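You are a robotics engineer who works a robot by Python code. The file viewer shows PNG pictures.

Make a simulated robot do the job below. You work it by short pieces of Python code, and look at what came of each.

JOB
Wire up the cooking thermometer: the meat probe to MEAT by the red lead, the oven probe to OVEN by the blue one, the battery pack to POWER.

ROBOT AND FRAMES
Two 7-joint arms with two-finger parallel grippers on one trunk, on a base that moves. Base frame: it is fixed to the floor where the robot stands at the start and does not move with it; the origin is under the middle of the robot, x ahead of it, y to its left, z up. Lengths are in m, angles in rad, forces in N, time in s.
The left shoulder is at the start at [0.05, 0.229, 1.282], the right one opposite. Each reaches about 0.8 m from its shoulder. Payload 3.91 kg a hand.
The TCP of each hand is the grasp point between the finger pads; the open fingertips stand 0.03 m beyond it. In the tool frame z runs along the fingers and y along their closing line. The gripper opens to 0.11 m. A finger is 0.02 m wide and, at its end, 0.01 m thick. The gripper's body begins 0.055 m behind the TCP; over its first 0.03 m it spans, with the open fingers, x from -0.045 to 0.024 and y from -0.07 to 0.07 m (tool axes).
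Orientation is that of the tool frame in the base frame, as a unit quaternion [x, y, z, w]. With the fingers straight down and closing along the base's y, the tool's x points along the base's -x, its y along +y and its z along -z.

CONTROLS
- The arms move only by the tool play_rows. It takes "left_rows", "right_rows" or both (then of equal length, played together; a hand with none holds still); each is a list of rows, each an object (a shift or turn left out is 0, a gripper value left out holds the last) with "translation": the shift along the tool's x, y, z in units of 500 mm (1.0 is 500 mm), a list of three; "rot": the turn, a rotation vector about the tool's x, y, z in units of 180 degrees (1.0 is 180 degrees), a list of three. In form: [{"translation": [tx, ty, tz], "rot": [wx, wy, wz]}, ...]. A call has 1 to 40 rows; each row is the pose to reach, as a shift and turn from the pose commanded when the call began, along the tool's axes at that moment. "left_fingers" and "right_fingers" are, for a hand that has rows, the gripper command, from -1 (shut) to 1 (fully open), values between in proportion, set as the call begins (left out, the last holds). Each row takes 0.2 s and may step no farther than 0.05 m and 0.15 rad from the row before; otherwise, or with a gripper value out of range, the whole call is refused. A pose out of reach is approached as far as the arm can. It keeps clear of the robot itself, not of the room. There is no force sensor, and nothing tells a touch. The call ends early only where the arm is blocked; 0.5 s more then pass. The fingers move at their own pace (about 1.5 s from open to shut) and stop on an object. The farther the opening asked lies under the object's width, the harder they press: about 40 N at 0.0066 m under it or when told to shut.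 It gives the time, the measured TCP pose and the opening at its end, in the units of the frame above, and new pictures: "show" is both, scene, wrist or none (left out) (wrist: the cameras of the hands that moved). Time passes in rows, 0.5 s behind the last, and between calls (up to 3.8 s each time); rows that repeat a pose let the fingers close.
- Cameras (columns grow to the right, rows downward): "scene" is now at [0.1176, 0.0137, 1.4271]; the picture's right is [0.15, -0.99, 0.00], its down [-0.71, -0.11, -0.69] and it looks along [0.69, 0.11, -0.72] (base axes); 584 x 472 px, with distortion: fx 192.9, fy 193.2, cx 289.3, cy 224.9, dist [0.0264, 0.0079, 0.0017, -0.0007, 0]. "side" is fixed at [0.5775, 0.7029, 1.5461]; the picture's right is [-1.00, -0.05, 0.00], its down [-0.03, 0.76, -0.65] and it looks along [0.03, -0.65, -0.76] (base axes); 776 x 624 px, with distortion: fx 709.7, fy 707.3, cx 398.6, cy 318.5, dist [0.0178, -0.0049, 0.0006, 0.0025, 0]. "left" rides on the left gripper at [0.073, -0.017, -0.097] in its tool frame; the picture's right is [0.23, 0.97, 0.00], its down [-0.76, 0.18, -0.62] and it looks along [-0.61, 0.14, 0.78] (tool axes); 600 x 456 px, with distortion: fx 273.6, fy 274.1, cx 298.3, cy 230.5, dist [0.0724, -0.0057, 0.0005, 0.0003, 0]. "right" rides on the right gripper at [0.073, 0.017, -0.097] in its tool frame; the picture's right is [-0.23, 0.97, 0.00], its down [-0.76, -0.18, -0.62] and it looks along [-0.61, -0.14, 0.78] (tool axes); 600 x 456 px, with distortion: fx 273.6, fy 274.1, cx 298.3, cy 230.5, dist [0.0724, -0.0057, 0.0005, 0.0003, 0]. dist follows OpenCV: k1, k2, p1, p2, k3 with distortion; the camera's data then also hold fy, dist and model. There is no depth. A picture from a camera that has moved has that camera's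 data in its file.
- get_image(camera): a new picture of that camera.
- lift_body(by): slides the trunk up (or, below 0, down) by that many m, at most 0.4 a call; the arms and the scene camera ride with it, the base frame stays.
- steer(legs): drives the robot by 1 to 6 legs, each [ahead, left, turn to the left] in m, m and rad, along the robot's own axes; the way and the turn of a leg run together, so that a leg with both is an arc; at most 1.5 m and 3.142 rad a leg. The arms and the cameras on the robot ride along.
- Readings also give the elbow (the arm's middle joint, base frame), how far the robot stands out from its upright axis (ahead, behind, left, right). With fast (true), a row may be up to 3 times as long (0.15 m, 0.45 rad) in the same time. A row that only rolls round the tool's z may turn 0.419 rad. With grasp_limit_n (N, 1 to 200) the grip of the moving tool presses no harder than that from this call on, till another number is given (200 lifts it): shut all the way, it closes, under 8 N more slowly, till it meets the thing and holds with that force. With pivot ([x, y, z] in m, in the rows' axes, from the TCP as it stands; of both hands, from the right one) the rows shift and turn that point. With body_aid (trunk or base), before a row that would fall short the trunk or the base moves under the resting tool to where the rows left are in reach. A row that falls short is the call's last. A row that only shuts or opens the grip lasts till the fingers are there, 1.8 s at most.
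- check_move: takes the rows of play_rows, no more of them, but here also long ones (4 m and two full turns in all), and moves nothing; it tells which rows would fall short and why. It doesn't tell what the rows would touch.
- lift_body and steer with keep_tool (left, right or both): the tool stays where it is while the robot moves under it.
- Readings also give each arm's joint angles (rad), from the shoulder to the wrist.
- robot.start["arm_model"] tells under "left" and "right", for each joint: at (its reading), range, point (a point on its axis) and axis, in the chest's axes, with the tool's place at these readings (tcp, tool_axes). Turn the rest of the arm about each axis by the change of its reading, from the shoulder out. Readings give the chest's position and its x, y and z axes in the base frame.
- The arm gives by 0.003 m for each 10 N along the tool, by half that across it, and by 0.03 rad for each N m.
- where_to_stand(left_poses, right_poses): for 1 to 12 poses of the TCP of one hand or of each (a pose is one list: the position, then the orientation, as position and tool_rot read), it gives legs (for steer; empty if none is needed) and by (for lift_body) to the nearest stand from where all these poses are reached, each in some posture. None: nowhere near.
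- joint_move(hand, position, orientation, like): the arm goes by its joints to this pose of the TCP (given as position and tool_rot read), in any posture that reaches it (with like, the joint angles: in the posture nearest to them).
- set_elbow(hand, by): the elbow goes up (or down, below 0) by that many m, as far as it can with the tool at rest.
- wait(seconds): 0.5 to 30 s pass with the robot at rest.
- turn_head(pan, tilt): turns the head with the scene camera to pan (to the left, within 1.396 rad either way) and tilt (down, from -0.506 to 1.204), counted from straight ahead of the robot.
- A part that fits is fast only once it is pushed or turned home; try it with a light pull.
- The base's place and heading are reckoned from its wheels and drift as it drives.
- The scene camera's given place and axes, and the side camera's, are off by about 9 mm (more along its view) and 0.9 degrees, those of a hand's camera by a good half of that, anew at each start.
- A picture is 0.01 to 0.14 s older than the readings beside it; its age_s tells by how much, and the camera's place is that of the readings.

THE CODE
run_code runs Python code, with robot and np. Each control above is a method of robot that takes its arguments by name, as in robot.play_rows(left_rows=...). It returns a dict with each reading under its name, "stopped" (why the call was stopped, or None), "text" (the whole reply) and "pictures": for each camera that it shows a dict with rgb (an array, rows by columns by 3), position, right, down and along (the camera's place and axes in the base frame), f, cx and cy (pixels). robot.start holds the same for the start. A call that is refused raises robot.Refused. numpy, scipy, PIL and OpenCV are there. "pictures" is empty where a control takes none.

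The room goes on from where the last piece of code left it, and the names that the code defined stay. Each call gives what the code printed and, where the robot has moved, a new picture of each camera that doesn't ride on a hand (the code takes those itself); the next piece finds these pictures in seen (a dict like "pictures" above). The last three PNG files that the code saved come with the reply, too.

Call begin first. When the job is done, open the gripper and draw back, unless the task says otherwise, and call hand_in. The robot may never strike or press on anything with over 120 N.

Request:
begin()

```text
The code runs in /workdir/runs/start0.
time: 0.0
left_position: [0.4075, 0.2323, 1.1734]
left_tool_rot: [-0.001, 1.0, 0.0, 0.0]
left_finger_gap: 0.1102
left_joint angles: [-0.775, 2.292, 0.857, 1.99, 2.005, -1.328, 0.902]
left_elbow: [0.2111, 0.453, 1.4275]
right_position: [0.5514, -0.1675, 1.0004]
right_tool_rot: [0.0, 1.0, 0.0, 0.0]
right_finger_gap: 0.1099
right_joint angles: [0.768, -0.271, 0.171, 1.274, -0.346, -2.005, -0.087]
right_elbow: [0.2744, -0.1493, 1.0797]
trunk travel left (down, up): [-0.502, 0.001]
robot x, y, heading: [0.0011, -0.0011, -0.003]
stands out: [0.597, 0.295, 0.525, 0.295]
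chest position: [-0.0001, -0.0012, 1.2825]
chest axes: [[1.0, 0.0, 0.0], [0.0, 1.0, 0.0], [0.0, 0.0, 1.0]]
head pan, tilt: [0.155, 0.803]
at 0 s; pictures: scene, side
```

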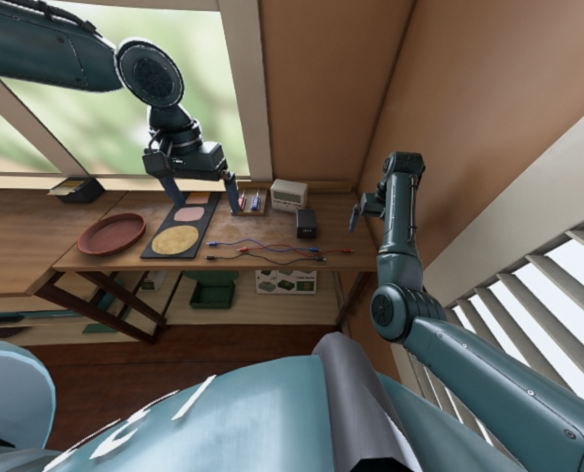

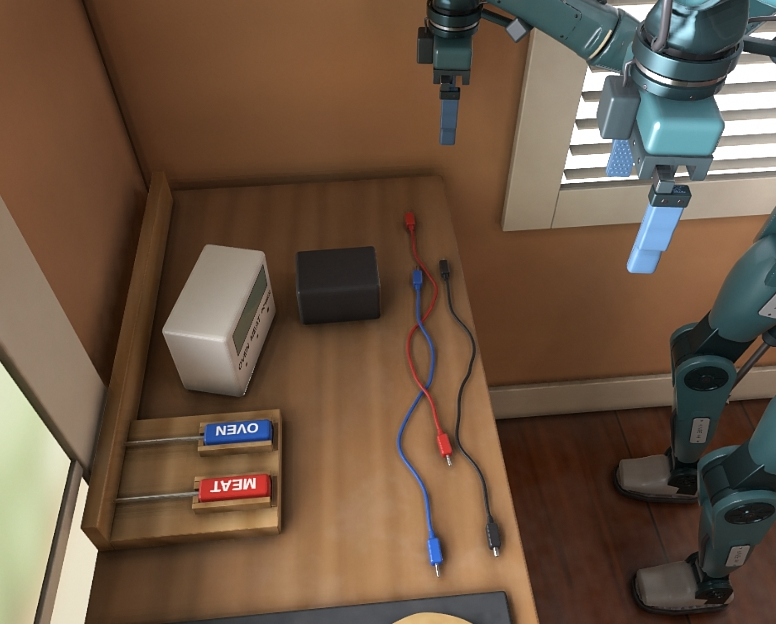

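```python
import json, cv2
from PIL import Image
print({k:(v if k not in ('pictures',) else list(v.keys())) for k,v in robot.start.items()})
P={}
for c in ['scene','side','left','right']:
    r=robot.get_image(camera=c)
    p=r['pictures'][c]; P[c]=p
    print(c,{k:v for k,v in p.items() if k!='rgb'})
def up(p,name,s=2,box=None):
    a=p['rgb']
    if box: a=a[box[1]:box[3],box[0]:box[2]]
    Image.fromarray(cv2.resize(a,None,fx=s,fy=s,interpolation=cv2.INTER_CUBIC)).save(name)
up(P['scene'],'a.png',5,(180,160,380,290))
up(P['left'],'l.png',2)
up(P['right'],'r.png',2)
```

```text
{'stopped': None, 'text': 'time: 0.0\nleft_position: [0.4075, 0.2323, 1.1734]\nleft_tool_rot: [-0.001, 1.0, 0.0, 0.0]\nleft_finger_gap: 0.1102\nleft_joint angles: [-0.775, 2.292, 0.857, 1.99, 2.005, -1.328, 0.902]\nleft_elbow: [0.2111, 0.453, 1.4275]\nright_position: [0.5514, -0.1675, 1.0004]\nright_tool_rot: [0.0, 1.0, 0.0, 0.0]\nright_finger_gap: 0.1099\nright_joint angles: [0.768, -0.271, 0.171, 1.274, -0.346, -2.005, -0.087]\nright_elbow: [0.2744, -0.1493, 1.0797]\ntrunk travel left (down, up): [-0.502, 0.001]\nrobot x, y, heading: [0.0011, -0.0011, -0.003]\nstands out: [0.597, 0.295, 0.525, 0.295]\nchest position: [-0.0001, -0.0012, 1.2825]\nchest axes: [[1.0, 0.0, 0.0], [0.0, 1.0, 0.0], [0.0, 0.0, 1.0]]\nhead pan, tilt: [0.155, 0.803]', 'time': 0.0, 'left_position': [0.4075, 0.2323, 1.1734], 'left_tool_rot': [-0.001, 1.0, 0.0, 0.0], 'left_finger_gap': 0.1102, 'left_joint angles': [-0.775, 2.292, 0.857, 1.99, 2.005, -1.328, 0.902], 'left_elbow': [0.2111, 0.453, 1.4275], 'right_position': [0.5514, -0.1675, 1.0004], 'right_tool_rot': [0.0, 1.0, 0.0, 0.0], 'right_finger_gap': 0.1099, 'right_joint angles': [0.768, -0.271, 0.171, 1.274, -0.346, -2.005, -0.087], 'right_elbow': [0.2744, -0.1493,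 1.0797], 'trunk travel left (down, up)': [-0.502, 0.001], 'robot x, y, heading': [0.0011, -0.0011, -0.003], 'stands out': [0.597, 0.295, 0.525, 0.295], 'chest position': [-0.0001, -0.0012, 1.2825], 'chest axes': [[1.0, 0.0, 0.0], [0.0, 1.0, 0.0], [0.0, 0.0, 1.0]], 'head pan, tilt': [0.155, 0.803], 'pictures': ['scene', 'right', 'left', 'side'], 'arm_model': {'left': {'at': [-0.7751, 2.29249, 0.85643, 1.9895, 2.00573, -1.3275, 0.90286], 'range': [[-1.15192, 2.96706], [-0.40143, 2.56563], [-2.56563, 2.56563], [0.03491, 2.51327], [-2.86234, 2.86234], [-2.00713, 2.00713], [-3.00197, 3.00197]], 'point': [[0.05, 0.1646, 0.0], [0.05, 0.229, 0.0], [0.093, 0.2988, 0.0439], [0.2106, 0.4517, 0.1452], [0.2839, 0.3883, 0.1303], [0.4067, 0.233, 0.0812], [0.4068, 0.233, 0.0262]], 'axis': [[0.0, -1.0, 0.0], [0.7144, 0.0, -0.6998], [-0.4623, -0.7507, -0.4719], [0.1955, 0.4328, -0.88], [-0.6022, 0.7612, 0.2407], [-0.7844, -0.6203, -0.0006], [-0.0006, -0.0002, 1.0]], 'slides': [False, False, False, False, False, False, False], 'tcp': [0.4069, 0.2331, -0.1088], 'tool_axes': [[-1.0, -0.0011, -0.0006], [-0.0011, 1.0, 0.0002], [0.0006, 0.0002, -1.0]]}, 'right': {'at': [0.76847, -0.27035, 0.17104, 1.27426, -0.3461, -2.00573, -0.08709], 'range': [[-1.15192, 2.96706], [-0.40143, 2.56563], [-2.56563, 2.56563], [0.03491, 2.51327], [-2.86234, 2.86234], [-2.00713, 2.00713], [-3.00197, 3.00197]], 'point': [[0.05, -0.1646, 0.0], [0.05, -0.229, 0.0], [0.1123, -0.2042, -0.0644], [0.2724, -0.1495, -0.2017], [0.3677, -0.151, -0.1783], [0.552, -0.1671, -0.0924], [0.552, -0.1671, -0.1474]], 'axis': [[0.0, -1.0, 0.0], [-0.7189, 0.0, -0.6951], [0.6698, 0.2671, -0.6928], [0.0605, -0.9496, -0.3076], [0.9035, -0.0789, 0.4213], [-0.087, -0.9962, 0.0001], [0.0, -0.0001, -1.0]], 'slides': [False, False, False, False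, False, False, False], 'tcp': [0.552, -0.1671, -0.2824], 'tool_axes': [[-1.0, 0.0, 0.0], [0.0, 1.0, -0.0001], [0.0, -0.0001, -1.0]]}}}
scene {'position': array([0.1176, 0.0137, 1.4271]), 'right': array([ 0.154 , -0.9881,  0.    ]), 'down': array([-0.7114, -0.1109, -0.694 ]), 'along': array([ 0.6858,  0.1069, -0.7199]), 'f': 192.9, 'cx': 289.3, 'cy': 224.9, 'fy': 193.2, 'dist': array([ 0.0264,  0.0079,  0.0017, -0.0007,  0.    ]), 'model': 'radial', 'age_s': 0.037}
side {'position': array([0.5775, 0.7029, 1.5461]), 'right': array([-0.999 , -0.0456,  0.    ]), 'down': array([-0.0347,  0.7605, -0.6484]), 'along': array([ 0.0296, -0.6477, -0.7613]), 'f': 709.7, 'cx': 398.6, 'cy': 318.5, 'fy': 707.3, 'dist': array([ 0.0178, -0.0049,  0.0006,  0.0025,  0.    ]), 'model': 'radial', 'age_s': 0.024}
left {'position': array([0.3339, 0.2157, 1.2712]), 'right': array([-0.2276,  0.9738,  0.0013]), 'down': array([0.7609, 0.177 , 0.6242]), 'along': array([ 0.6076,  0.1431, -0.7813]), 'f': 273.6, 'cx': 298.3, 'cy': 230.5, 'fy': 274.1, 'dist': array([ 0.0724, -0.0057,  0.0005,  0.0003,  0.    ]), 'model': 'radial', 'age_s': 0.034}
right {'position': array([ 0.479 , -0.1504,  1.0977]), 'right': array([ 2.267e-01,  9.739e-01, -3.000e-04]), 'down': array([ 0.7621, -0.1772,  0.6227]), 'along': array([ 0.6065, -0.1414, -0.7824]), 'f': 273.6, 'cx': 298.3, 'cy': 230.5, 'fy': 274.1, 'dist': array([ 0.0724, -0.0057,  0.0005,  0.0003,  0.    ]), 'model': 'radial', 'age_s': 0.042}
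at 0 s; pictures: a.png, l.png, r.png
```

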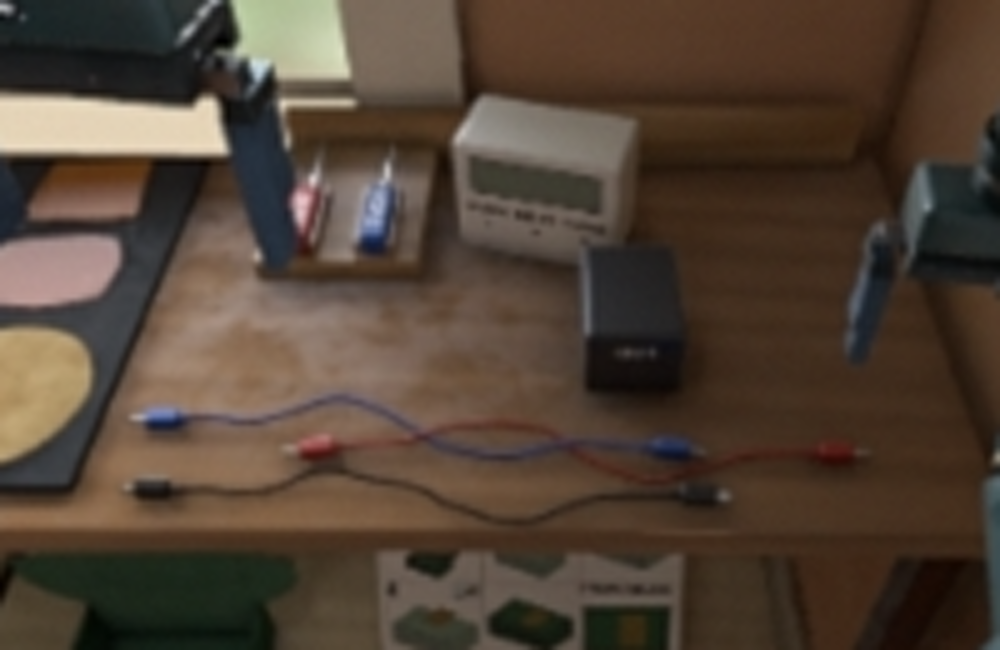

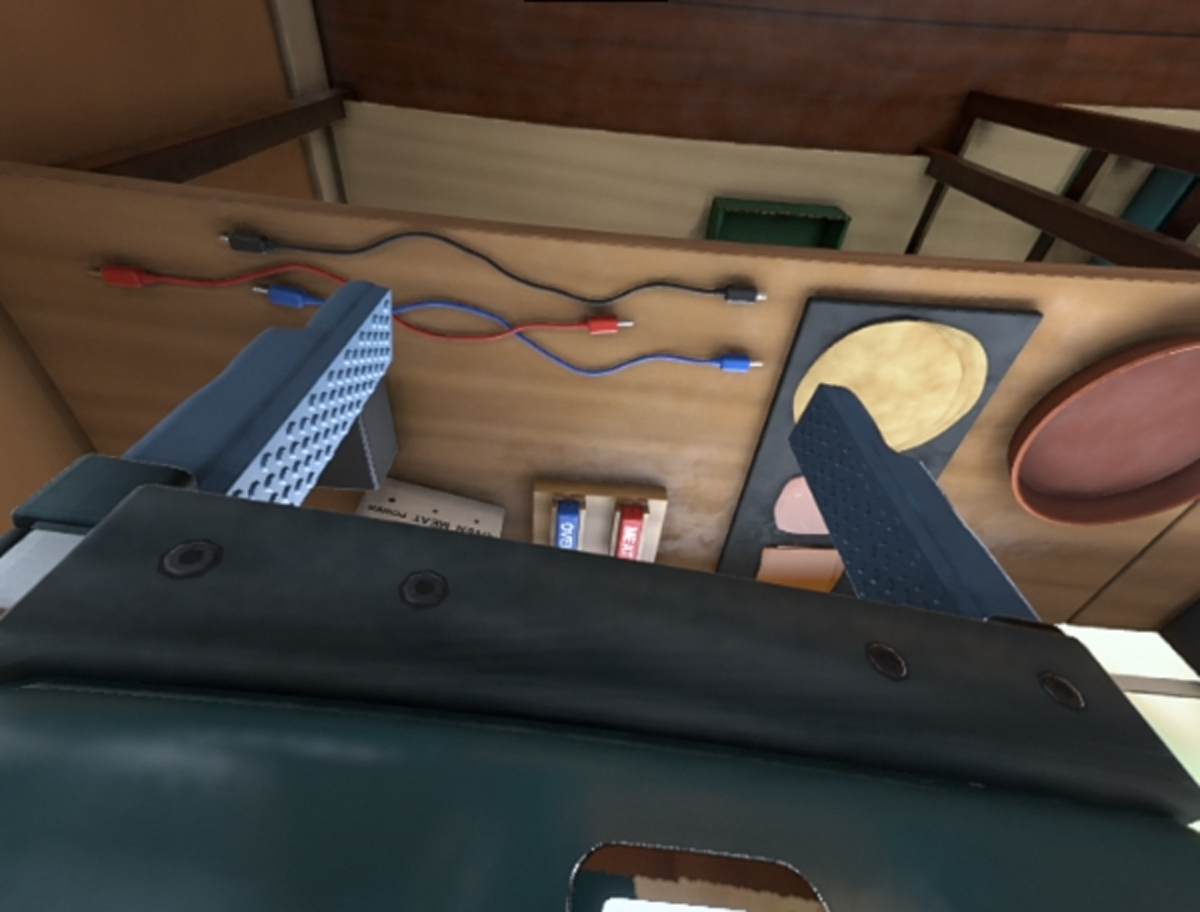

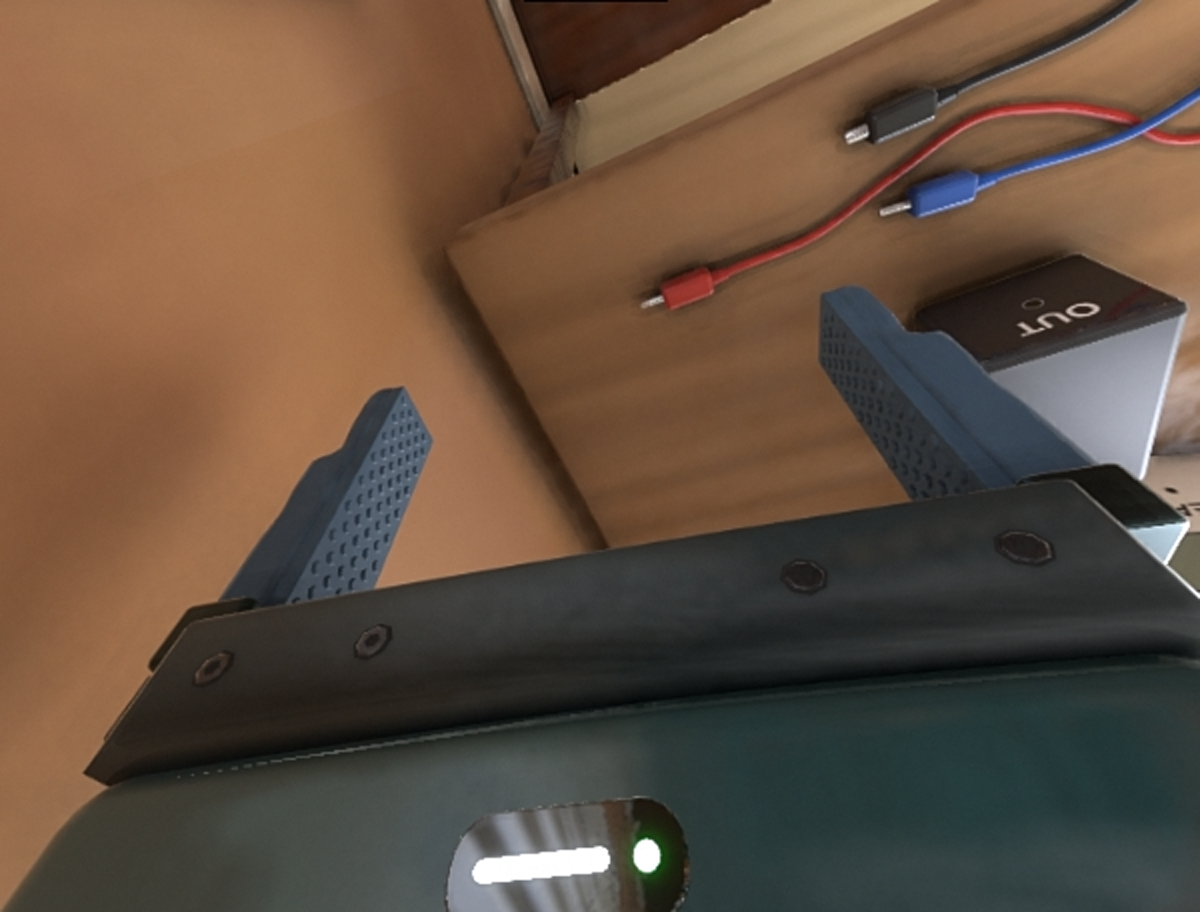

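```python
from scipy.spatial.transform import Rotation as Rot
from scipy.optimize import least_squares
np.set_printoptions(precision=4,suppress=True,linewidth=160)
def camR(p):
    M=np.array([p['right'],p['down'],p['along']],float)
    u,_,vt=np.linalg.svd(M); return u@vt
def Kof(p): return np.array([[p['f'],0,p['cx']],[0,p['fy'],p['cy']],[0,0,1.]])
def ray(p,uv):
    n=cv2.undistortPointsIter(np.array([[uv]],float),Kof(p),np.array(p['dist'],float),None,None,(3,50,1e-10))[0,0]
    d=camR(p).T@np.array([n[0],n[1],1.]); return np.array(p['position'],float),d/np.linalg.norm(d)
def proj(p,X):
    X=np.atleast_2d(np.array(X,float)); c=(X-p['position'])@camR(p).T
    o=cv2.projectPoints(c,np.zeros(3),np.zeros(3),Kof(p),np.array(p['dist'],float))[0][:,0]
    return o[0] if len(o)==1 else o
def tri(obs):
    A=np.zeros((3,3));b=np.zeros(3)
    for p,uv in obs:
        o,d=ray(p,uv);M=np.eye(3)-np.outer(d,d);A+=M;b+=M@o
    X=np.linalg.solve(A,b)
    return X,[np.round(proj(p,X)-uv,1) for p,uv in obs]
def onz(p,uv,z):
    o,d=ray(p,uv); return o+d*(z-o[2])/d[2]
def crop(p,name,box,s=5,grid=10,pts=None):
    x0,y0,x1,y1=[int(b) for b in box]
    H,W=p['rgb'].shape[:2]; x0=max(x0,0);y0=max(y0,0);x1=min(x1,W);y1=min(y1,H)
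    a=cv2.resize(p['rgb'][y0:y1,x0:x1],None,fx=s,fy=s,interpolation=cv2.INTER_CUBIC).copy()
    if grid:
        for x in range((x0//grid+1)*grid,x1,grid):
            X=int((x-x0+.5)*s); cv2.line(a,(X,0),(X,6),(255,255,0),1)
            if x%(2*grid)==0: cv2.putText(a,str(x),(X-12,18),0,0.4,(255,255,0),1)
        for y in range((y0//grid+1)*grid,y1,grid):
            Y=int((y-y0+.5)*s); cv2.line(a,(0,Y),(6,Y),(255,255,0),1)
            if y%(2*grid)==0: cv2.putText(a,str(y),(8,Y+4),0,0.4,(255,255,0),1)
    if pts is not None:
        for u,v in np.atleast_2d(pts):
            cv2.drawMarker(a,(int(round((u-x0+.5)*s-.5)),int(round((v-y0+.5)*s-.5))),(0,255,0),cv2.MARKER_CROSS,7,1)
    if name: Image.fromarray(a).save(name)
    return a
P0=dict(P)
L,R,S,C=P0['left'],P0['right'],P0['side'],P0['scene']
print('red R',tri([(L,(61,138)),(R,(343.5,144)),(S,(410,220)),(C,(347,250.5))]))
print('blue R',tri([(L,(143,147.5)),(R,(472,96.5)),(S,(417.5,278)),(C,(314,249))]))
print('black R',tri([(L,(124,121)),(R,(451,57)),(S,(444,269)),(C,(320,258.5))]))
print('red L',tri([(L,(301.5,162.5)),(S,(444,445)),(C,(243,249))]))
print('blue L',tri([(L,(367.5,182)),(S,(434.5,551)),(C,(212,243))]))
print('black L',tri([(L,(370,147.5)),(S,(493,536)),(C,(210,257))]))
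crop(S,'a.png',(140,200,480,420),4)
crop(S,'b.png',(90,380,540,600),3)
crop(L,'c.png',(20,100,400,290),4)
```

```text
red R (array([ 0.5997, -0.1318,  0.805 ]), [array([-4.6,  1.4]), array([-3.3,  0.1]), array([-1.1, -0.7]), array([-2.4,  1.1])])
blue R (array([ 0.5841, -0.0059,  0.8062]), [array([-3.6,  2. ]), array([-1. ,  0.6]), array([-1. , -0.7]), array([-1.7,  1.5])])
black R (array([ 0.546 , -0.0298,  0.8035]), [array([-3.5,  1.9]), array([-3.2,  0.5]), array([-1. , -1.3]), array([-2.2,  1.3])])
red L (array([0.544 , 0.2688, 0.8076]), [array([-1.4,  1.5]), array([-0.4, -0.5]), array([-0.8,  0.8])])
blue L (array([0.5531, 0.3997, 0.8102]), [array([-1. ,  1.6]), array([ 0.3, -0.3]), array([-0.5,  0.7])])
black L (array([0.4901, 0.3792, 0.8081]), [array([-0.8,  1.5]), array([ 0.3, -0.3]), array([-0.4,  0.6])])
at 0 s; pictures: a.png, b.png, c.png
```

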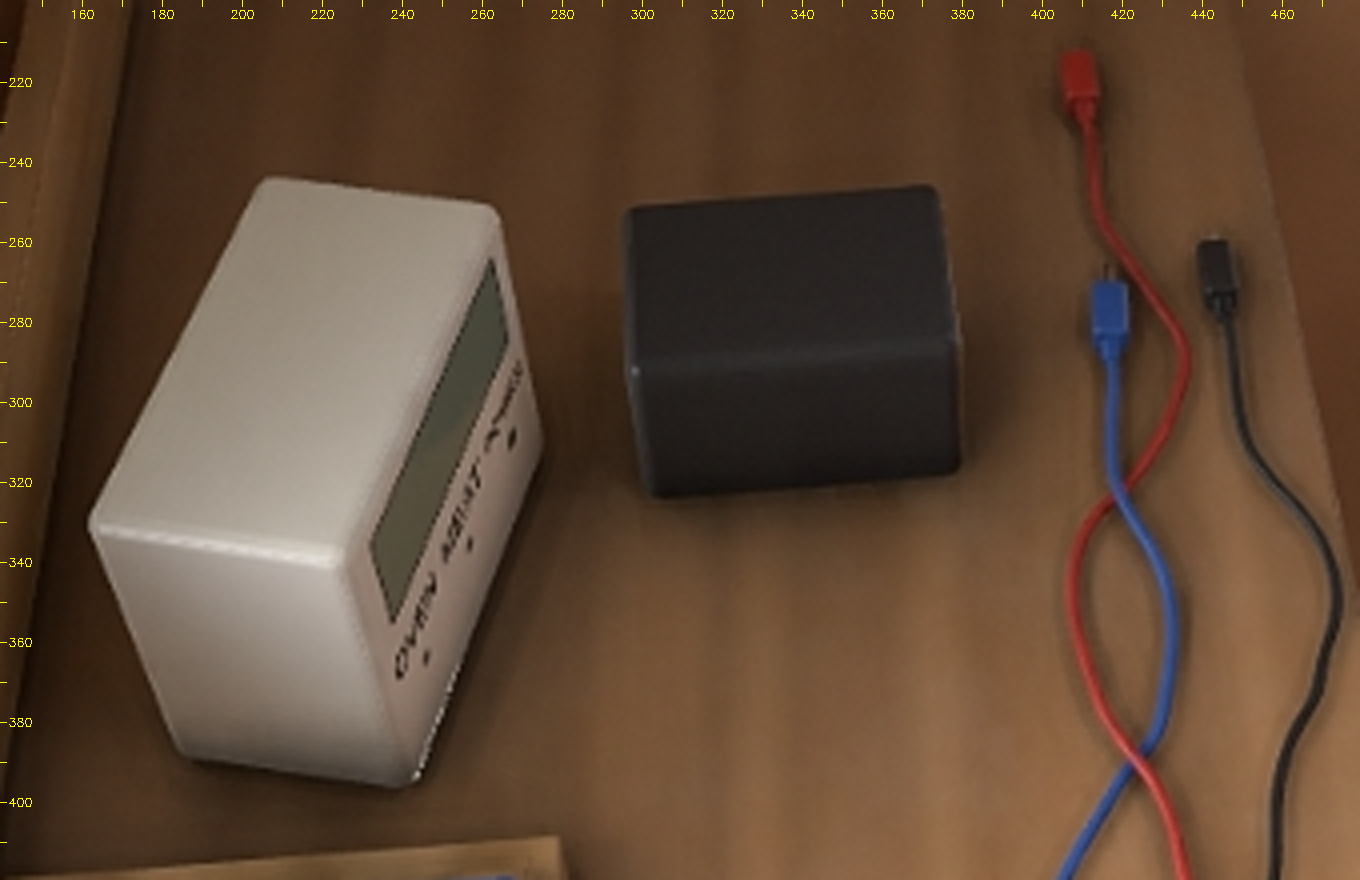

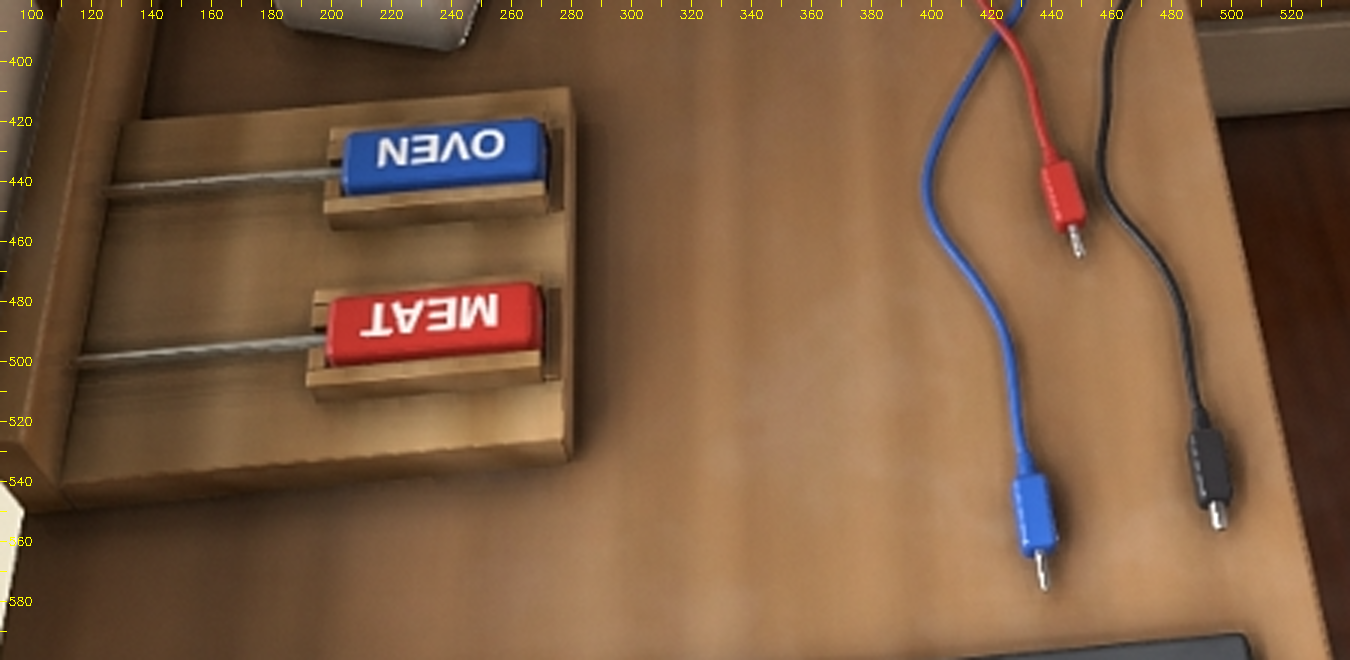

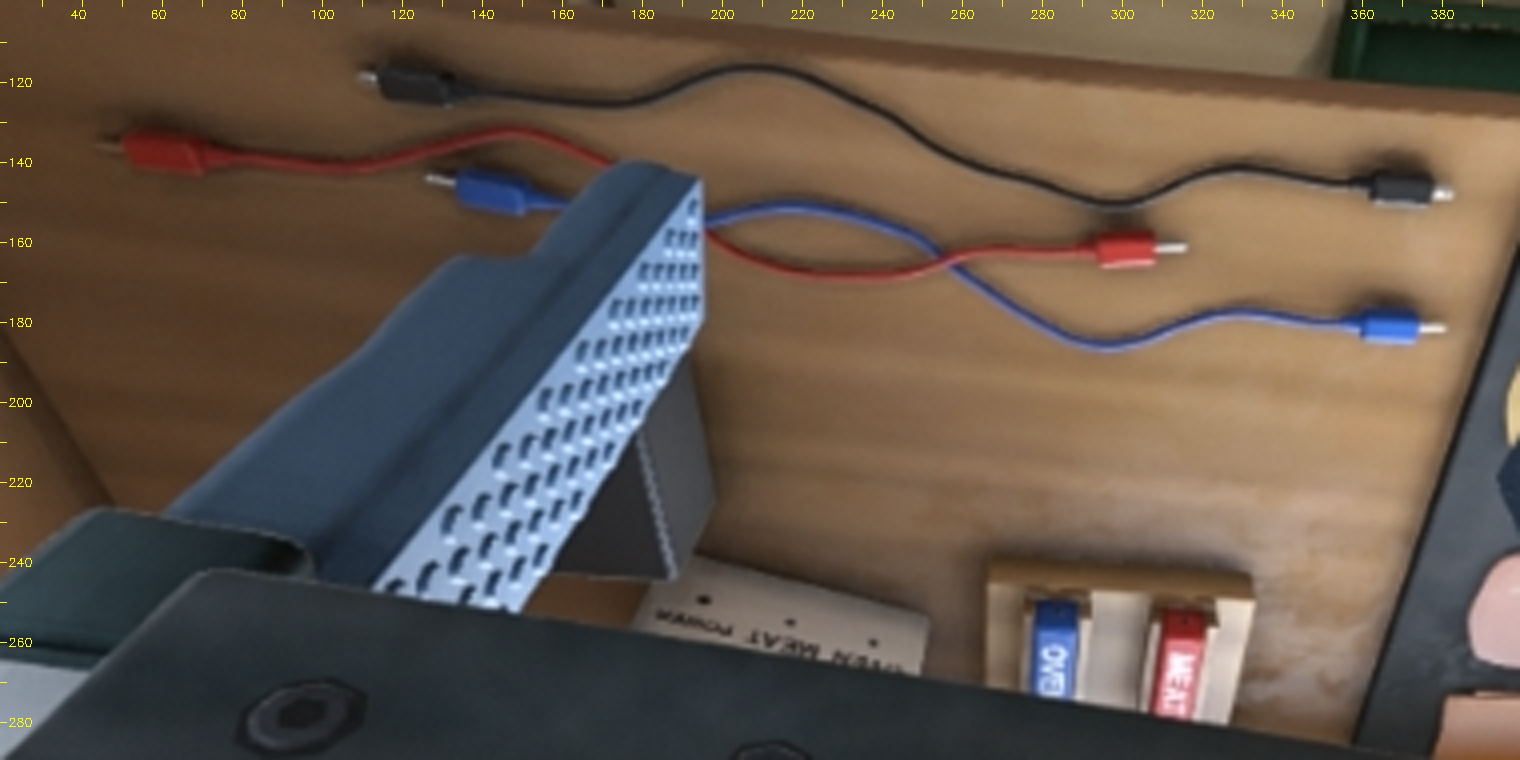

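```python
print('oven s',tri([(L,(237.5,260)),(S,(246,364))]))
print('meat s',tri([(L,(217,255)),(S,(257,335.5))]))
print('power s',tri([(L,(195.5,249.5)),(S,(267.5,309)),(R,(585.5,245))]))
print('bat out', onz(R,(516.5,151.5),0.825))
print('oven probe',tri([(L,(283,253)),(S,(270,421))]))
for n,uv in dict(thFL=(244,394),thBL=(186,388),thFR=(275,311),batFL=(379,317),batBL=(304,323),edge1=(443,178),edge2=(538,622),corner=(172,190),mat=(505,594),mat2=(300,612),tray1=(282,533),tray2=(110,549)).items():
    print(n,onz(S,uv,0.80))
for n,uv in dict(oven_r=(268,428),oven_f=(205,432),meat_r=(267,483),meat_f=(201,488)).items():
    print(n,onz(S,uv,0.84))
for z in (0.86,0.87,0.88,0.89,0.9):print(z,onz(S,(225,340),z),onz(S,(378,285),z))
```

```text
oven s (array([0.7914, 0.1813, 0.8317]), [array([-0.8,  0.7]), array([1. , 1.6])])
meat s (array([0.7852, 0.1361, 0.8326]), [array([-1. ,  0.9]), array([1. , 1.8])])
power s (array([0.7645, 0.1051, 0.8527]), [array([3.3, 3.7]), array([8.2, 0.6]), array([-9.9,  3.1])])
bat out [0.6416 0.0354 0.825 ]
oven probe (array([0.7419, 0.2731, 0.8424]), [array([-2.1,  2.1]), array([3.3, 4.4])])
thFL [0.7964 0.2028 0.8   ]
thBL [0.872 0.197 0.8  ]
thFR [0.7793 0.0622 0.8   ]
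batFL [0.6337 0.0666 0.8   ]
batBL [0.736  0.0822 0.8   ]
edge1 [ 0.547  -0.2424  0.8   ]
edge2 [0.4482 0.4642 0.8   ]
corner [ 0.9891 -0.1914  0.8   ]
mat [0.4798 0.438  0.8   ]
mat2 [0.6892 0.466  0.8   ]
tray1 [0.7203 0.3834 0.8   ]
tray2 [0.903  0.4095 0.8   ]
oven_r [0.7481 0.2754 0.84  ]
oven_f [0.8196 0.284  0.84  ]
meat_r [0.7376 0.3447 0.84  ]
meat_f [0.8082 0.3538 0.84  ]
0.86 [0.8174 0.164  0.86  ] [0.6341 0.062  0.86  ]
0.87 [0.8139 0.1718 0.87  ] [0.6332 0.0714 0.87  ]
0.88 [0.8104 0.1797 0.88  ] [0.6324 0.0807 0.88  ]
0.89 [0.8069 0.1875 0.89  ] [0.6316 0.0901 0.89  ]
0.9 [0.8034 0.1954 0.9   ] [0.6308 0.0994 0.9   ]
at 0 s; pictures: none, as the robot has not moved
```

```python
print('baseboard',onz(S,(495,418),0),onz(S,(668,400),0),'foot',onz(S,(615,480),0.03),onz(S,(633,590),0.03))
r=robot.turn_head(pan=1.0,tilt=0.9); up(r['pictures']['scene'],'a.png',2)
r=robot.turn_head(pan=-0.9,tilt=0.7); up(r['pictures']['scene'],'b.png',2)
r=robot.turn_head(pan=0.155,tilt=0.8)
def Rtool(yaw,tilt):
    t=np.radians(tilt)
    M=np.array([[-np.cos(t),0,-np.sin(t)],[0,1,0],[np.sin(t),0,-np.cos(t)]]).T
    return Rot.from_euler('z',yaw,degrees=True)*Rot.from_matrix(M)
def pose(p,yaw,tilt): return list(map(float,p))+list(map(float,Rtool(yaw,tilt).as_quat()))
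lp=[pose((0.76,0.09,0.85),-7,25),pose((0.76,0.18,0.85),-7,25),pose((0.71,0.345,0.85),8,25),pose((0.544,0.269,0.83),98,25),pose((0.553,0.40,0.83),98,25),pose((0.584,0.0,0.83),-82,25),pose((0.61,0.03,0.85),8,25)]
rp=[pose((0.82,0.09,0.90),90,20),pose((0.6,-0.13,0.83),-82,25)]
print(robot.where_to_stand(left_poses=lp,right_poses=rp)['text'])
```

```text
baseboard [ 0.3767 -0.2895  0.    ] [-0.0728 -0.3661  0.    ] foot [ 0.1082 -0.1125  0.03  ] [0.1101 0.1427 0.03  ]
legs: None
by: None
at 6 s; pictures: scene, side, a.png, b.png
```

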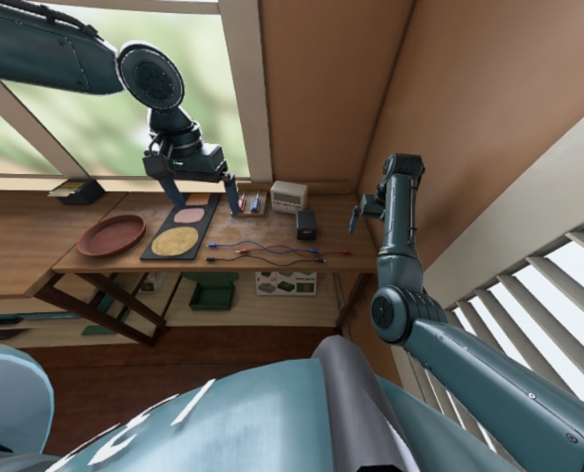

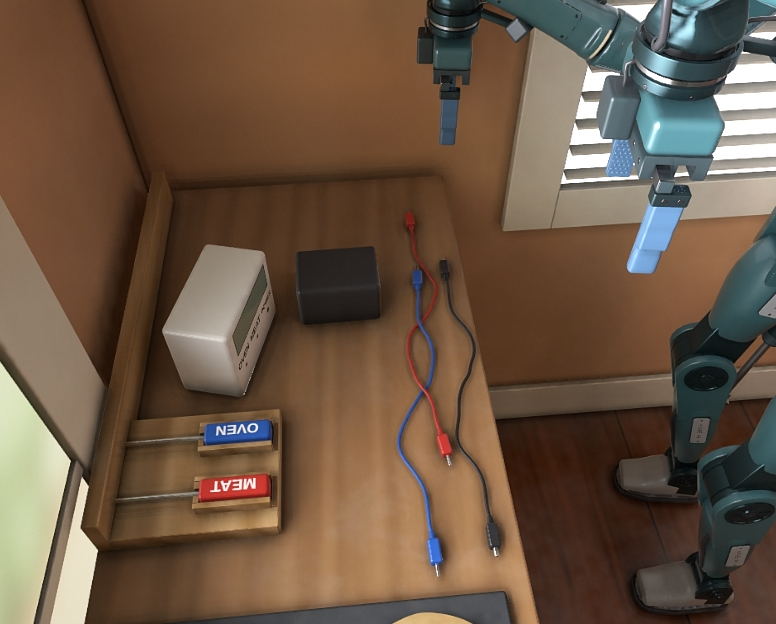

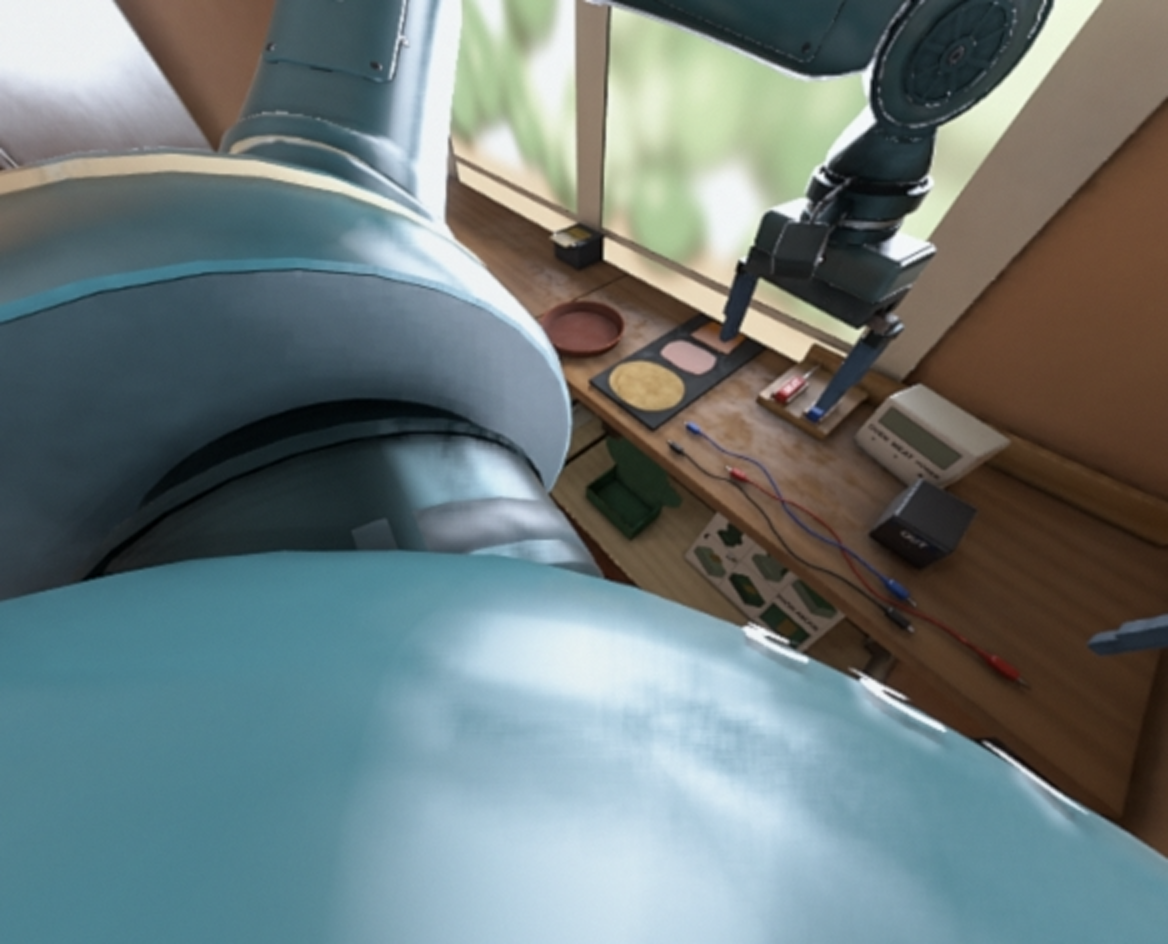

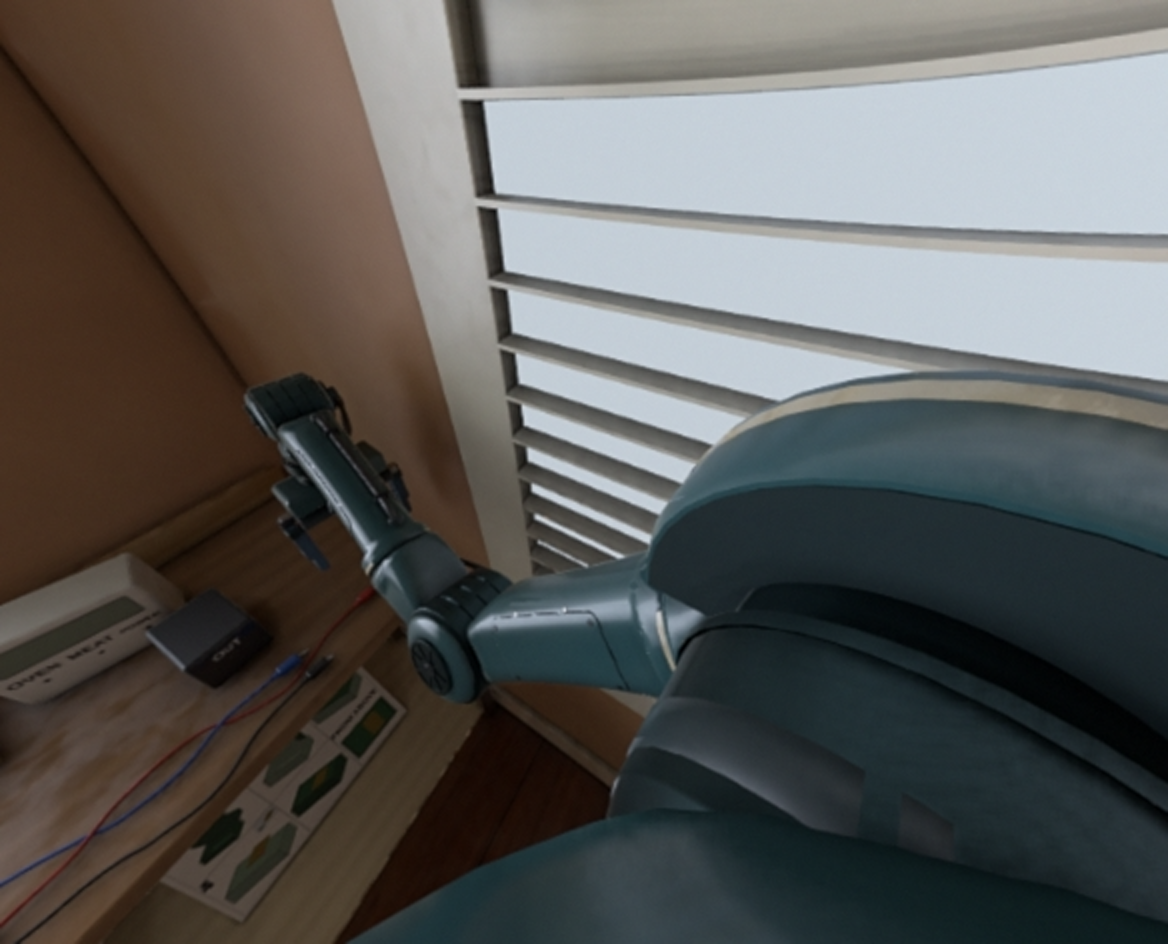

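```python
AM=robot.start['arm_model']
def rod(a,t):
    K=np.array([[0,-a[2],a[1]],[a[2],0,-a[0]],[-a[1],a[0],0]]);return np.eye(3)+np.sin(t)*K+(1-np.cos(t))*K@K
MD={h:dict(at=np.array(AM[h]['at']),pt=np.array(AM[h]['point']),ax=np.array([np.array(a)/np.linalg.norm(a) for a in AM[h]['axis']]),rng=np.array(AM[h]['range']),tcp=np.array(AM[h]['tcp']),R=np.array(AM[h]['tool_axes']).T) for h in AM}
def fk(h,q):
    m=MD[h];Rm=np.eye(3);t=np.zeros(3);pts=[];axs=[]
    for i in range(7):
        pts.append(Rm@m['pt'][i]+t);axs.append(Rm@m['ax'][i])
        Ri=rod(m['ax'][i],q[i]-m['at'][i]);ti=m['pt'][i]-Ri@m['pt'][i]
        t=Rm@ti+t;Rm=Rm@Ri
    return Rm@m['tcp']+t,Rm@m['R'],np.array(pts),np.array(axs)
def ik(h,p,Rm,q0,w=0.003):
    m=MD[h];mid=m['rng'].mean(1);hw=(m['rng'][:,1]-m['rng'][:,0])/2
    def f(q):
        a,b,_,_=fk(h,q)
        return np.r_[(a-p)*3,Rot.from_matrix(b@Rm.T).as_rotvec(),w*((q-mid)/hw)**3]
    s=least_squares(f,np.clip(q0,m['rng'][:,0]+1e-3,m['rng'][:,1]-1e-3),bounds=(m['rng'][:,0],m['rng'][:,1]),max_nfev=40)
    return s.x,np.linalg.norm(s.fun[:6]),np.min(np.minimum(s.x-m['rng'][:,0],m['rng'][:,1]-s.x))
seeds={'left':[np.array([0.2,1.0,0.5,1.4,1.0,-1.3,0.5]),np.array([0.6,0.6,0.3,1.2,0.3,-1.5,0])],'right':[np.array([0.2,1.0,-0.5,1.4,-1.0,-1.3,-0.5]),np.array([0.6,0.6,-0.3,1.2,-0.3,-1.5,0])]}
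def tryik(h,p,yaw,tilt,chest,hd=0):
    Rc=Rot.from_euler('z',hd,degrees=True).as_matrix()
    best=None
    for s in seeds[h]:
        q,e,mg=ik(h,Rc.T@(np.array(p)-chest),Rc.T@Rtool(yaw,tilt).as_matrix(),s)
        if best is None or (e<2e-3 and (best[1]>2e-3 or mg>best[2])) or (best[1]>2e-3 and e<best[1]): best=(q,e,mg)
    return best
T=[('pow',(0.755,0.093,0.852),-7),('oven',(0.765,0.183,0.852),-7),('mprobe',(0.71,0.34,0.852),8),('oprobe',(0.72,0.27,0.852),8),('bat',(0.61,0.03,0.85),8),
('redL',(0.544,0.26,0.83),95),('bluL',(0.553,0.39,0.83),95),('blkL',(0.49,0.37,0.83),95),('redR',(0.6,-0.12,0.83),-85),('bluR',(0.584,0.0,0.83),-85),('blkR',(0.546,-0.02,0.83),-85)]
for chest in [(0.15,0.18,1.15),(0.15,0.18,1.05)]:
  print(chest)
  for n,p,yaw in T:
    o=[]
    for h in ['left','right']:
        q,e,mg=tryik(h,p,yaw,25,np.array(chest))
        o.append(f"{h} e={e:.3f} mg={mg:.2f} q={np.round(q,1)}")
    print(n,o)
```

```text
(0.15, 0.18, 1.15)
pow ['left e=0.000 mg=0.23 q=[ 1.3 -0.2 -1.5  0.8  0.9 -1.2  0.9]', 'right e=0.000 mg=0.54 q=[ 1.   0.2 -1.   1.3  0.6 -1.5  0.9]']
oven ['left e=0.000 mg=0.51 q=[ 1.2  0.1 -1.4  1.1  0.9 -1.2  0.9]', 'right e=0.000 mg=0.43 q=[ 1.3  0.  -1.5  1.   0.9 -1.3  1.2]']
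mprobe ['left e=0.000 mg=0.56 q=[ 1.   0.5 -1.1  1.6  0.7 -1.5  1.1]', 'right e=0.000 mg=0.05 q=[ 1.3 -0.4 -1.5  0.7  0.9 -1.2  1. ]']
oprobe ['left e=0.000 mg=0.58 q=[ 1.1  0.4 -1.3  1.5  0.7 -1.4  1.2]', 'right e=0.000 mg=0.31 q=[ 1.3 -0.1 -1.5  1.   0.9 -1.3  1.1]']
bat ['left e=0.000 mg=0.15 q=[ 1.2 -0.2 -1.6  1.2  0.8 -1.5  1.6]', 'right e=0.000 mg=0.35 q=[ 0.5  0.5 -0.7  2.   0.5 -1.7  0.7]']
redL ['left e=0.001 mg=0.00 q=[ 1.1  0.3 -1.5  1.6  1.  -2.   3. ]', 'right e=0.000 mg=0.64 q=[ 1.   0.2 -1.3  1.6  1.1 -1.3 -0.4]']
bluL ['left e=0.000 mg=0.13 q=[ 1.1  0.7 -1.5  1.8  1.1 -1.9  2.9]', 'right e=0.000 mg=0.23 q=[ 1.1 -0.2 -1.5  1.2  1.3 -1.1 -0.4]']
blkL ['left e=0.005 mg=0.00 q=[ 1.   0.6 -1.4  2.   1.  -2.   3. ]', 'right e=0.000 mg=0.34 q=[ 1.1 -0.1 -1.5  1.5  1.1 -1.2 -0.1]']
redR ['left e=0.108 mg=0.00 q=[ 1.2 -0.4 -1.6  0.8  1.3 -1.  -0.3]', 'right e=0.000 mg=0.06 q=[ 0.4 -0.2  0.1  1.8 -0.7 -1.9  1.1]']
bluR ['left e=0.000 mg=0.29 q=[ 1.  -0.1 -1.3  1.2  1.  -1.2 -0.3]', 'right e=0.000 mg=0.00 q=[ 0.3 -0.3 -0.1  1.7 -0.8 -2.   1.3]']
blkR ['left e=0.000 mg=0.24 q=[ 0.9 -0.2 -1.2  1.3  0.9 -1.3 -0.2]', 'right e=0.000 mg=0.00 q=[ 0.2 -0.3 -0.1  1.9 -0.8 -2.   1.2]']
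(0.15, 0.18, 1.05)
pow ['left e=0.000 mg=0.27 q=[ 1.5 -0.1 -1.5  0.9  1.1 -1.3  1. ]', 'right e=0.000 mg=0.49 q=[ 1.3  0.3 -1.3  1.4  0.9 -1.5  1.1]']
oven ['left e=0.000 mg=0.54 q=[ 1.4  0.1 -1.3  1.2  1.  -1.4  0.9]', 'right e=0.000 mg=0.47 q=[ 1.5  0.1 -1.5  1.1  1.1 -1.4  1.2]']
mprobe ['left e=0.000 mg=0.45 q=[ 1.3  0.6 -1.2  1.7  0.9 -1.6  1.1]', 'right e=0.000 mg=0.09 q=[ 1.5 -0.3 -1.5  0.8  1.1 -1.3  1.1]']
oprobe ['left e=0.000 mg=0.45 q=[ 1.3  0.4 -1.3  1.5  0.9 -1.6  1.2]', 'right e=0.000 mg=0.34 q=[ 1.5 -0.1 -1.6  1.1  1.1 -1.3  1.1]']
bat ['left e=0.000 mg=0.17 q=[ 1.5 -0.2 -1.6  1.3  1.1 -1.6  1.7]', 'right e=0.000 mg=0.19 q=[ 0.8  0.6 -0.8  2.1  0.8 -1.8  0.9]']
redL ['left e=0.074 mg=0.00 q=[ 1.4  0.3 -1.5  1.7  1.4 -2.   3. ]', 'right e=0.000 mg=0.61 q=[ 1.2  0.2 -1.3  1.7  1.3 -1.4 -0.3]']
bluL ['left e=0.000 mg=0.06 q=[ 1.7  0.6 -1.9  1.9  1.5 -1.7  2.9]', 'right e=0.000 mg=0.26 q=[ 1.4 -0.1 -1.5  1.3  1.5 -1.2 -0.2]']
blkL ['left e=0.077 mg=0.00 q=[ 1.3  0.7 -1.5  2.1  1.4 -2.   3. ]', 'right e=0.000 mg=0.34 q=[ 1.4 -0.1 -1.5  1.6  1.4 -1.2 -0. ]']
redR ['left e=0.082 mg=0.00 q=[ 1.4 -0.4 -1.6  0.9  1.5 -1.1 -0.2]', 'right e=0.000 mg=0.00 q=[ 0.6 -0.4  0.3  1.9 -1.  -2.   0.8]']
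bluR ['left e=0.000 mg=0.34 q=[ 1.4 -0.1 -1.5  1.3  1.4 -1.2 -0.1]', 'right e=0.157 mg=0.00 q=[ 0.4 -0.4 -0.1  1.8 -1.  -2.   1.1]']
blkR ['left e=0.000 mg=0.30 q=[ 1.4 -0.1 -1.5  1.4  1.4 -1.2  0. ]', 'right e=0.162 mg=0.00 q=[ 0.3 -0.4 -0.1  2.  -1.  -2.   1. ]']
at 6 s; pictures: none, as the robot has not moved
```

```python
ST={}
def upd(r):
    ST.update({k:v for k,v in r.items() if k not in('pictures','text')}); 
    if r.get('stopped'): print('STOPPED:',r['stopped'])
    return r
def meas(h): return np.array(ST[h+'_position'],float),Rot.from_quat(ST[h+'_tool_rot'])
def yawtilt(Rr):
    M=Rr.as_matrix(); y=M[:,1]; yaw=np.degrees(np.arctan2(-y[0],y[1])); f=np.array([np.cos(np.radians(yaw)),np.sin(np.radians(yaw)),0])
    return np.round([yaw,np.degrees(np.arctan2(M[:,2]@f,-M[2,2])),np.degrees(np.arcsin(y[2]))],2)
def stat():
    for h in('left','right'):
        p,Rr=meas(h);print(h,p,yawtilt(Rr),'gap',ST[h+'_finger_gap'],'q',ST[h+'_joint angles'],'elb',ST[h+'_elbow'])
    print('t',ST['time'],'base',ST['robot x, y, heading'],'chest',ST['chest position'],'out',ST['stands out'])
r=upd(robot.steer(legs=[[0,0.16,0]]));stat()
```

```text
left [0.4059 0.3982 1.1733] [0.11 0.   0.  ] gap 0.1102 q [-0.775, 2.292, 0.857, 1.99, 2.005, -1.328, 0.902] elb [0.2108, 0.6209, 1.4278]
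right [ 0.5512 -0.0009  1.0003] [-0.  0.  0.] gap 0.1099 q [0.768, -0.271, 0.171, 1.274, -0.346, -2.005, -0.087] elb [0.2705, 0.0172, 1.0806]
t 7.7 base [0.0001, 0.1668, -0.002] chest [-0.0018, 0.1667, 1.2822] out [0.597, 0.295, 0.524, 0.295]
at 8 s; pictures: scene, side
```

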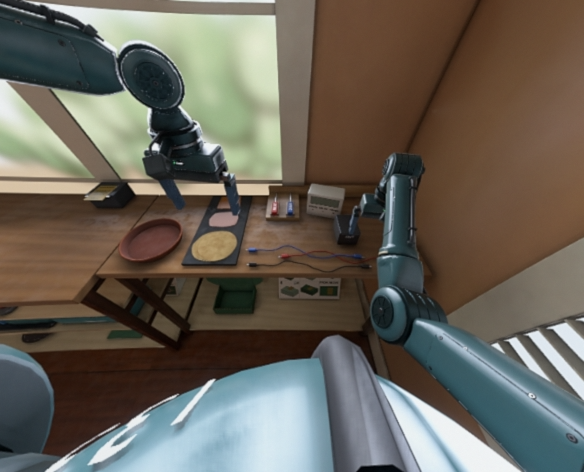

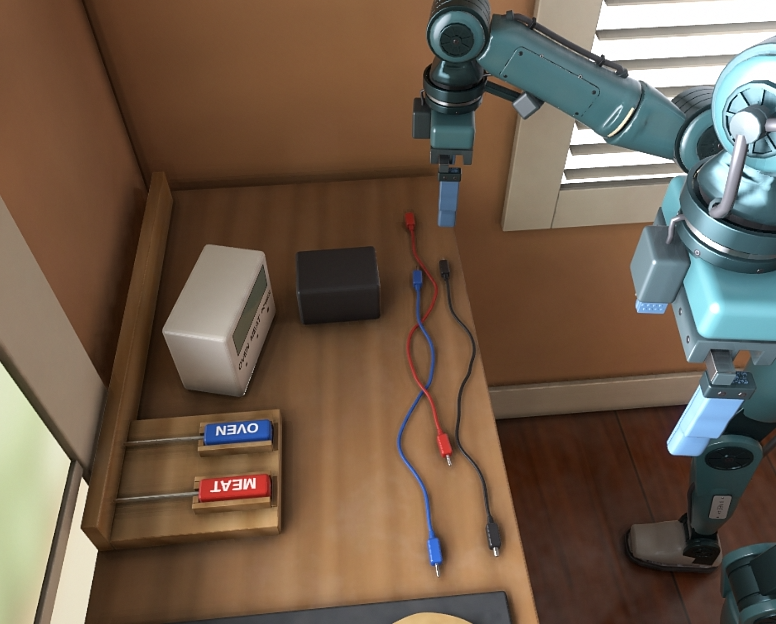

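```python
CMD={}
def sync(h=None):
    for k in ([h] if h else ['left','right']): CMD[k]=meas(k)
sync()
def mkrows(h,way,step=0.03,rstep=0.12,hold=1):
    p0,R0=CMD[h];rows=[];pa,Ra=p0,R0
    for pb,Rb in way:
        pb=np.array(pb,float);rv=(Ra.inv()*Rb).as_rotvec()
        n=max(1,int(np.ceil(max(np.linalg.norm(pb-pa)/step,np.linalg.norm(rv)/rstep)-1e-6)))
        for i in range(1,n+1):
            p=pa+(pb-pa)*i/n;Rr=Ra*Rot.from_rotvec(rv*i/n)
            rows.append({'translation':(R0.inv().apply(p-p0)/0.5).tolist(),'rot':((R0.inv()*Rr).as_rotvec()/np.pi).tolist()})
        pa,Ra=pb,Rb
    rows+= [rows[-1]]*hold
    return rows,(pa,Ra)
def go(h,way,step=0.03,rstep=0.12,hold=1,fingers=None,check=True,**kw):
    if isinstance(way,tuple): way=[way]
    rows,end=mkrows(h,way,step,rstep,hold)
    assert len(rows)<=40,len(rows)
    a={h+'_rows':rows}
    if check:
        c=robot.check_move(**a)
        global LASTC; LASTC=c
        if not okcheck(c): print('CHECK:',c['text']); raise RuntimeError('check failed')
    if fingers is not None: a[h+'_fingers']=fingers
    r=upd(robot.play_rows(**a,**kw))
    if r['stopped']: sync(h)
    else: CMD[h]=end
    return r
rows,_=mkrows('right',[((0.50,0.02,1.12),Rtool(0,30))])
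c=robot.check_move(right_rows=rows);print(c)
rows,_=mkrows('left',[((0.50,0.38,1.13),Rtool(0,30))])
c=robot.check_move(left_rows=rows);print(c)
ch=np.array(ST['chest position'])
print(tryik('right',(0.5,0.02,1.12),0,30,ch),tryik('left',(0.5,0.38,1.13),0,30,ch))
```

```text
{'stopped': None, 'text': "right hand would fall short: row 2, 3, 4, 5, 6 (row 2: the arm would meet the robot's body; short by 0.022 m and 0.087 rad; another posture of the arm reaches the last pose; with body_aid the robot looks for a place from which the rows are in reach)", 'right hand would fall short': "row 2, 3, 4, 5, 6 (row 2: the arm would meet the robot's body; short by 0.022 m and 0.087 rad; another posture of the arm reaches the last pose; with body_aid the robot looks for a place from which the rows are in reach)", 'pictures': {}}
{'stopped': None, 'text': 'every row is in reach', 'every row is in reach': '', 'pictures': {}}
(array([ 0.9218,  0.5108, -0.7681,  1.9884,  0.6703, -1.8705,  0.9065]), np.float64(0.00017686289789987177), np.float64(0.13667083110708012)) (array([ 1.1224,  0.8513, -0.9817,  2.0242,  0.953 , -1.6264,  0.9675]), np.float64(0.00010897151957256753), np.float64(0.3807295894443461))
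at 8 s; pictures: scene, side
```

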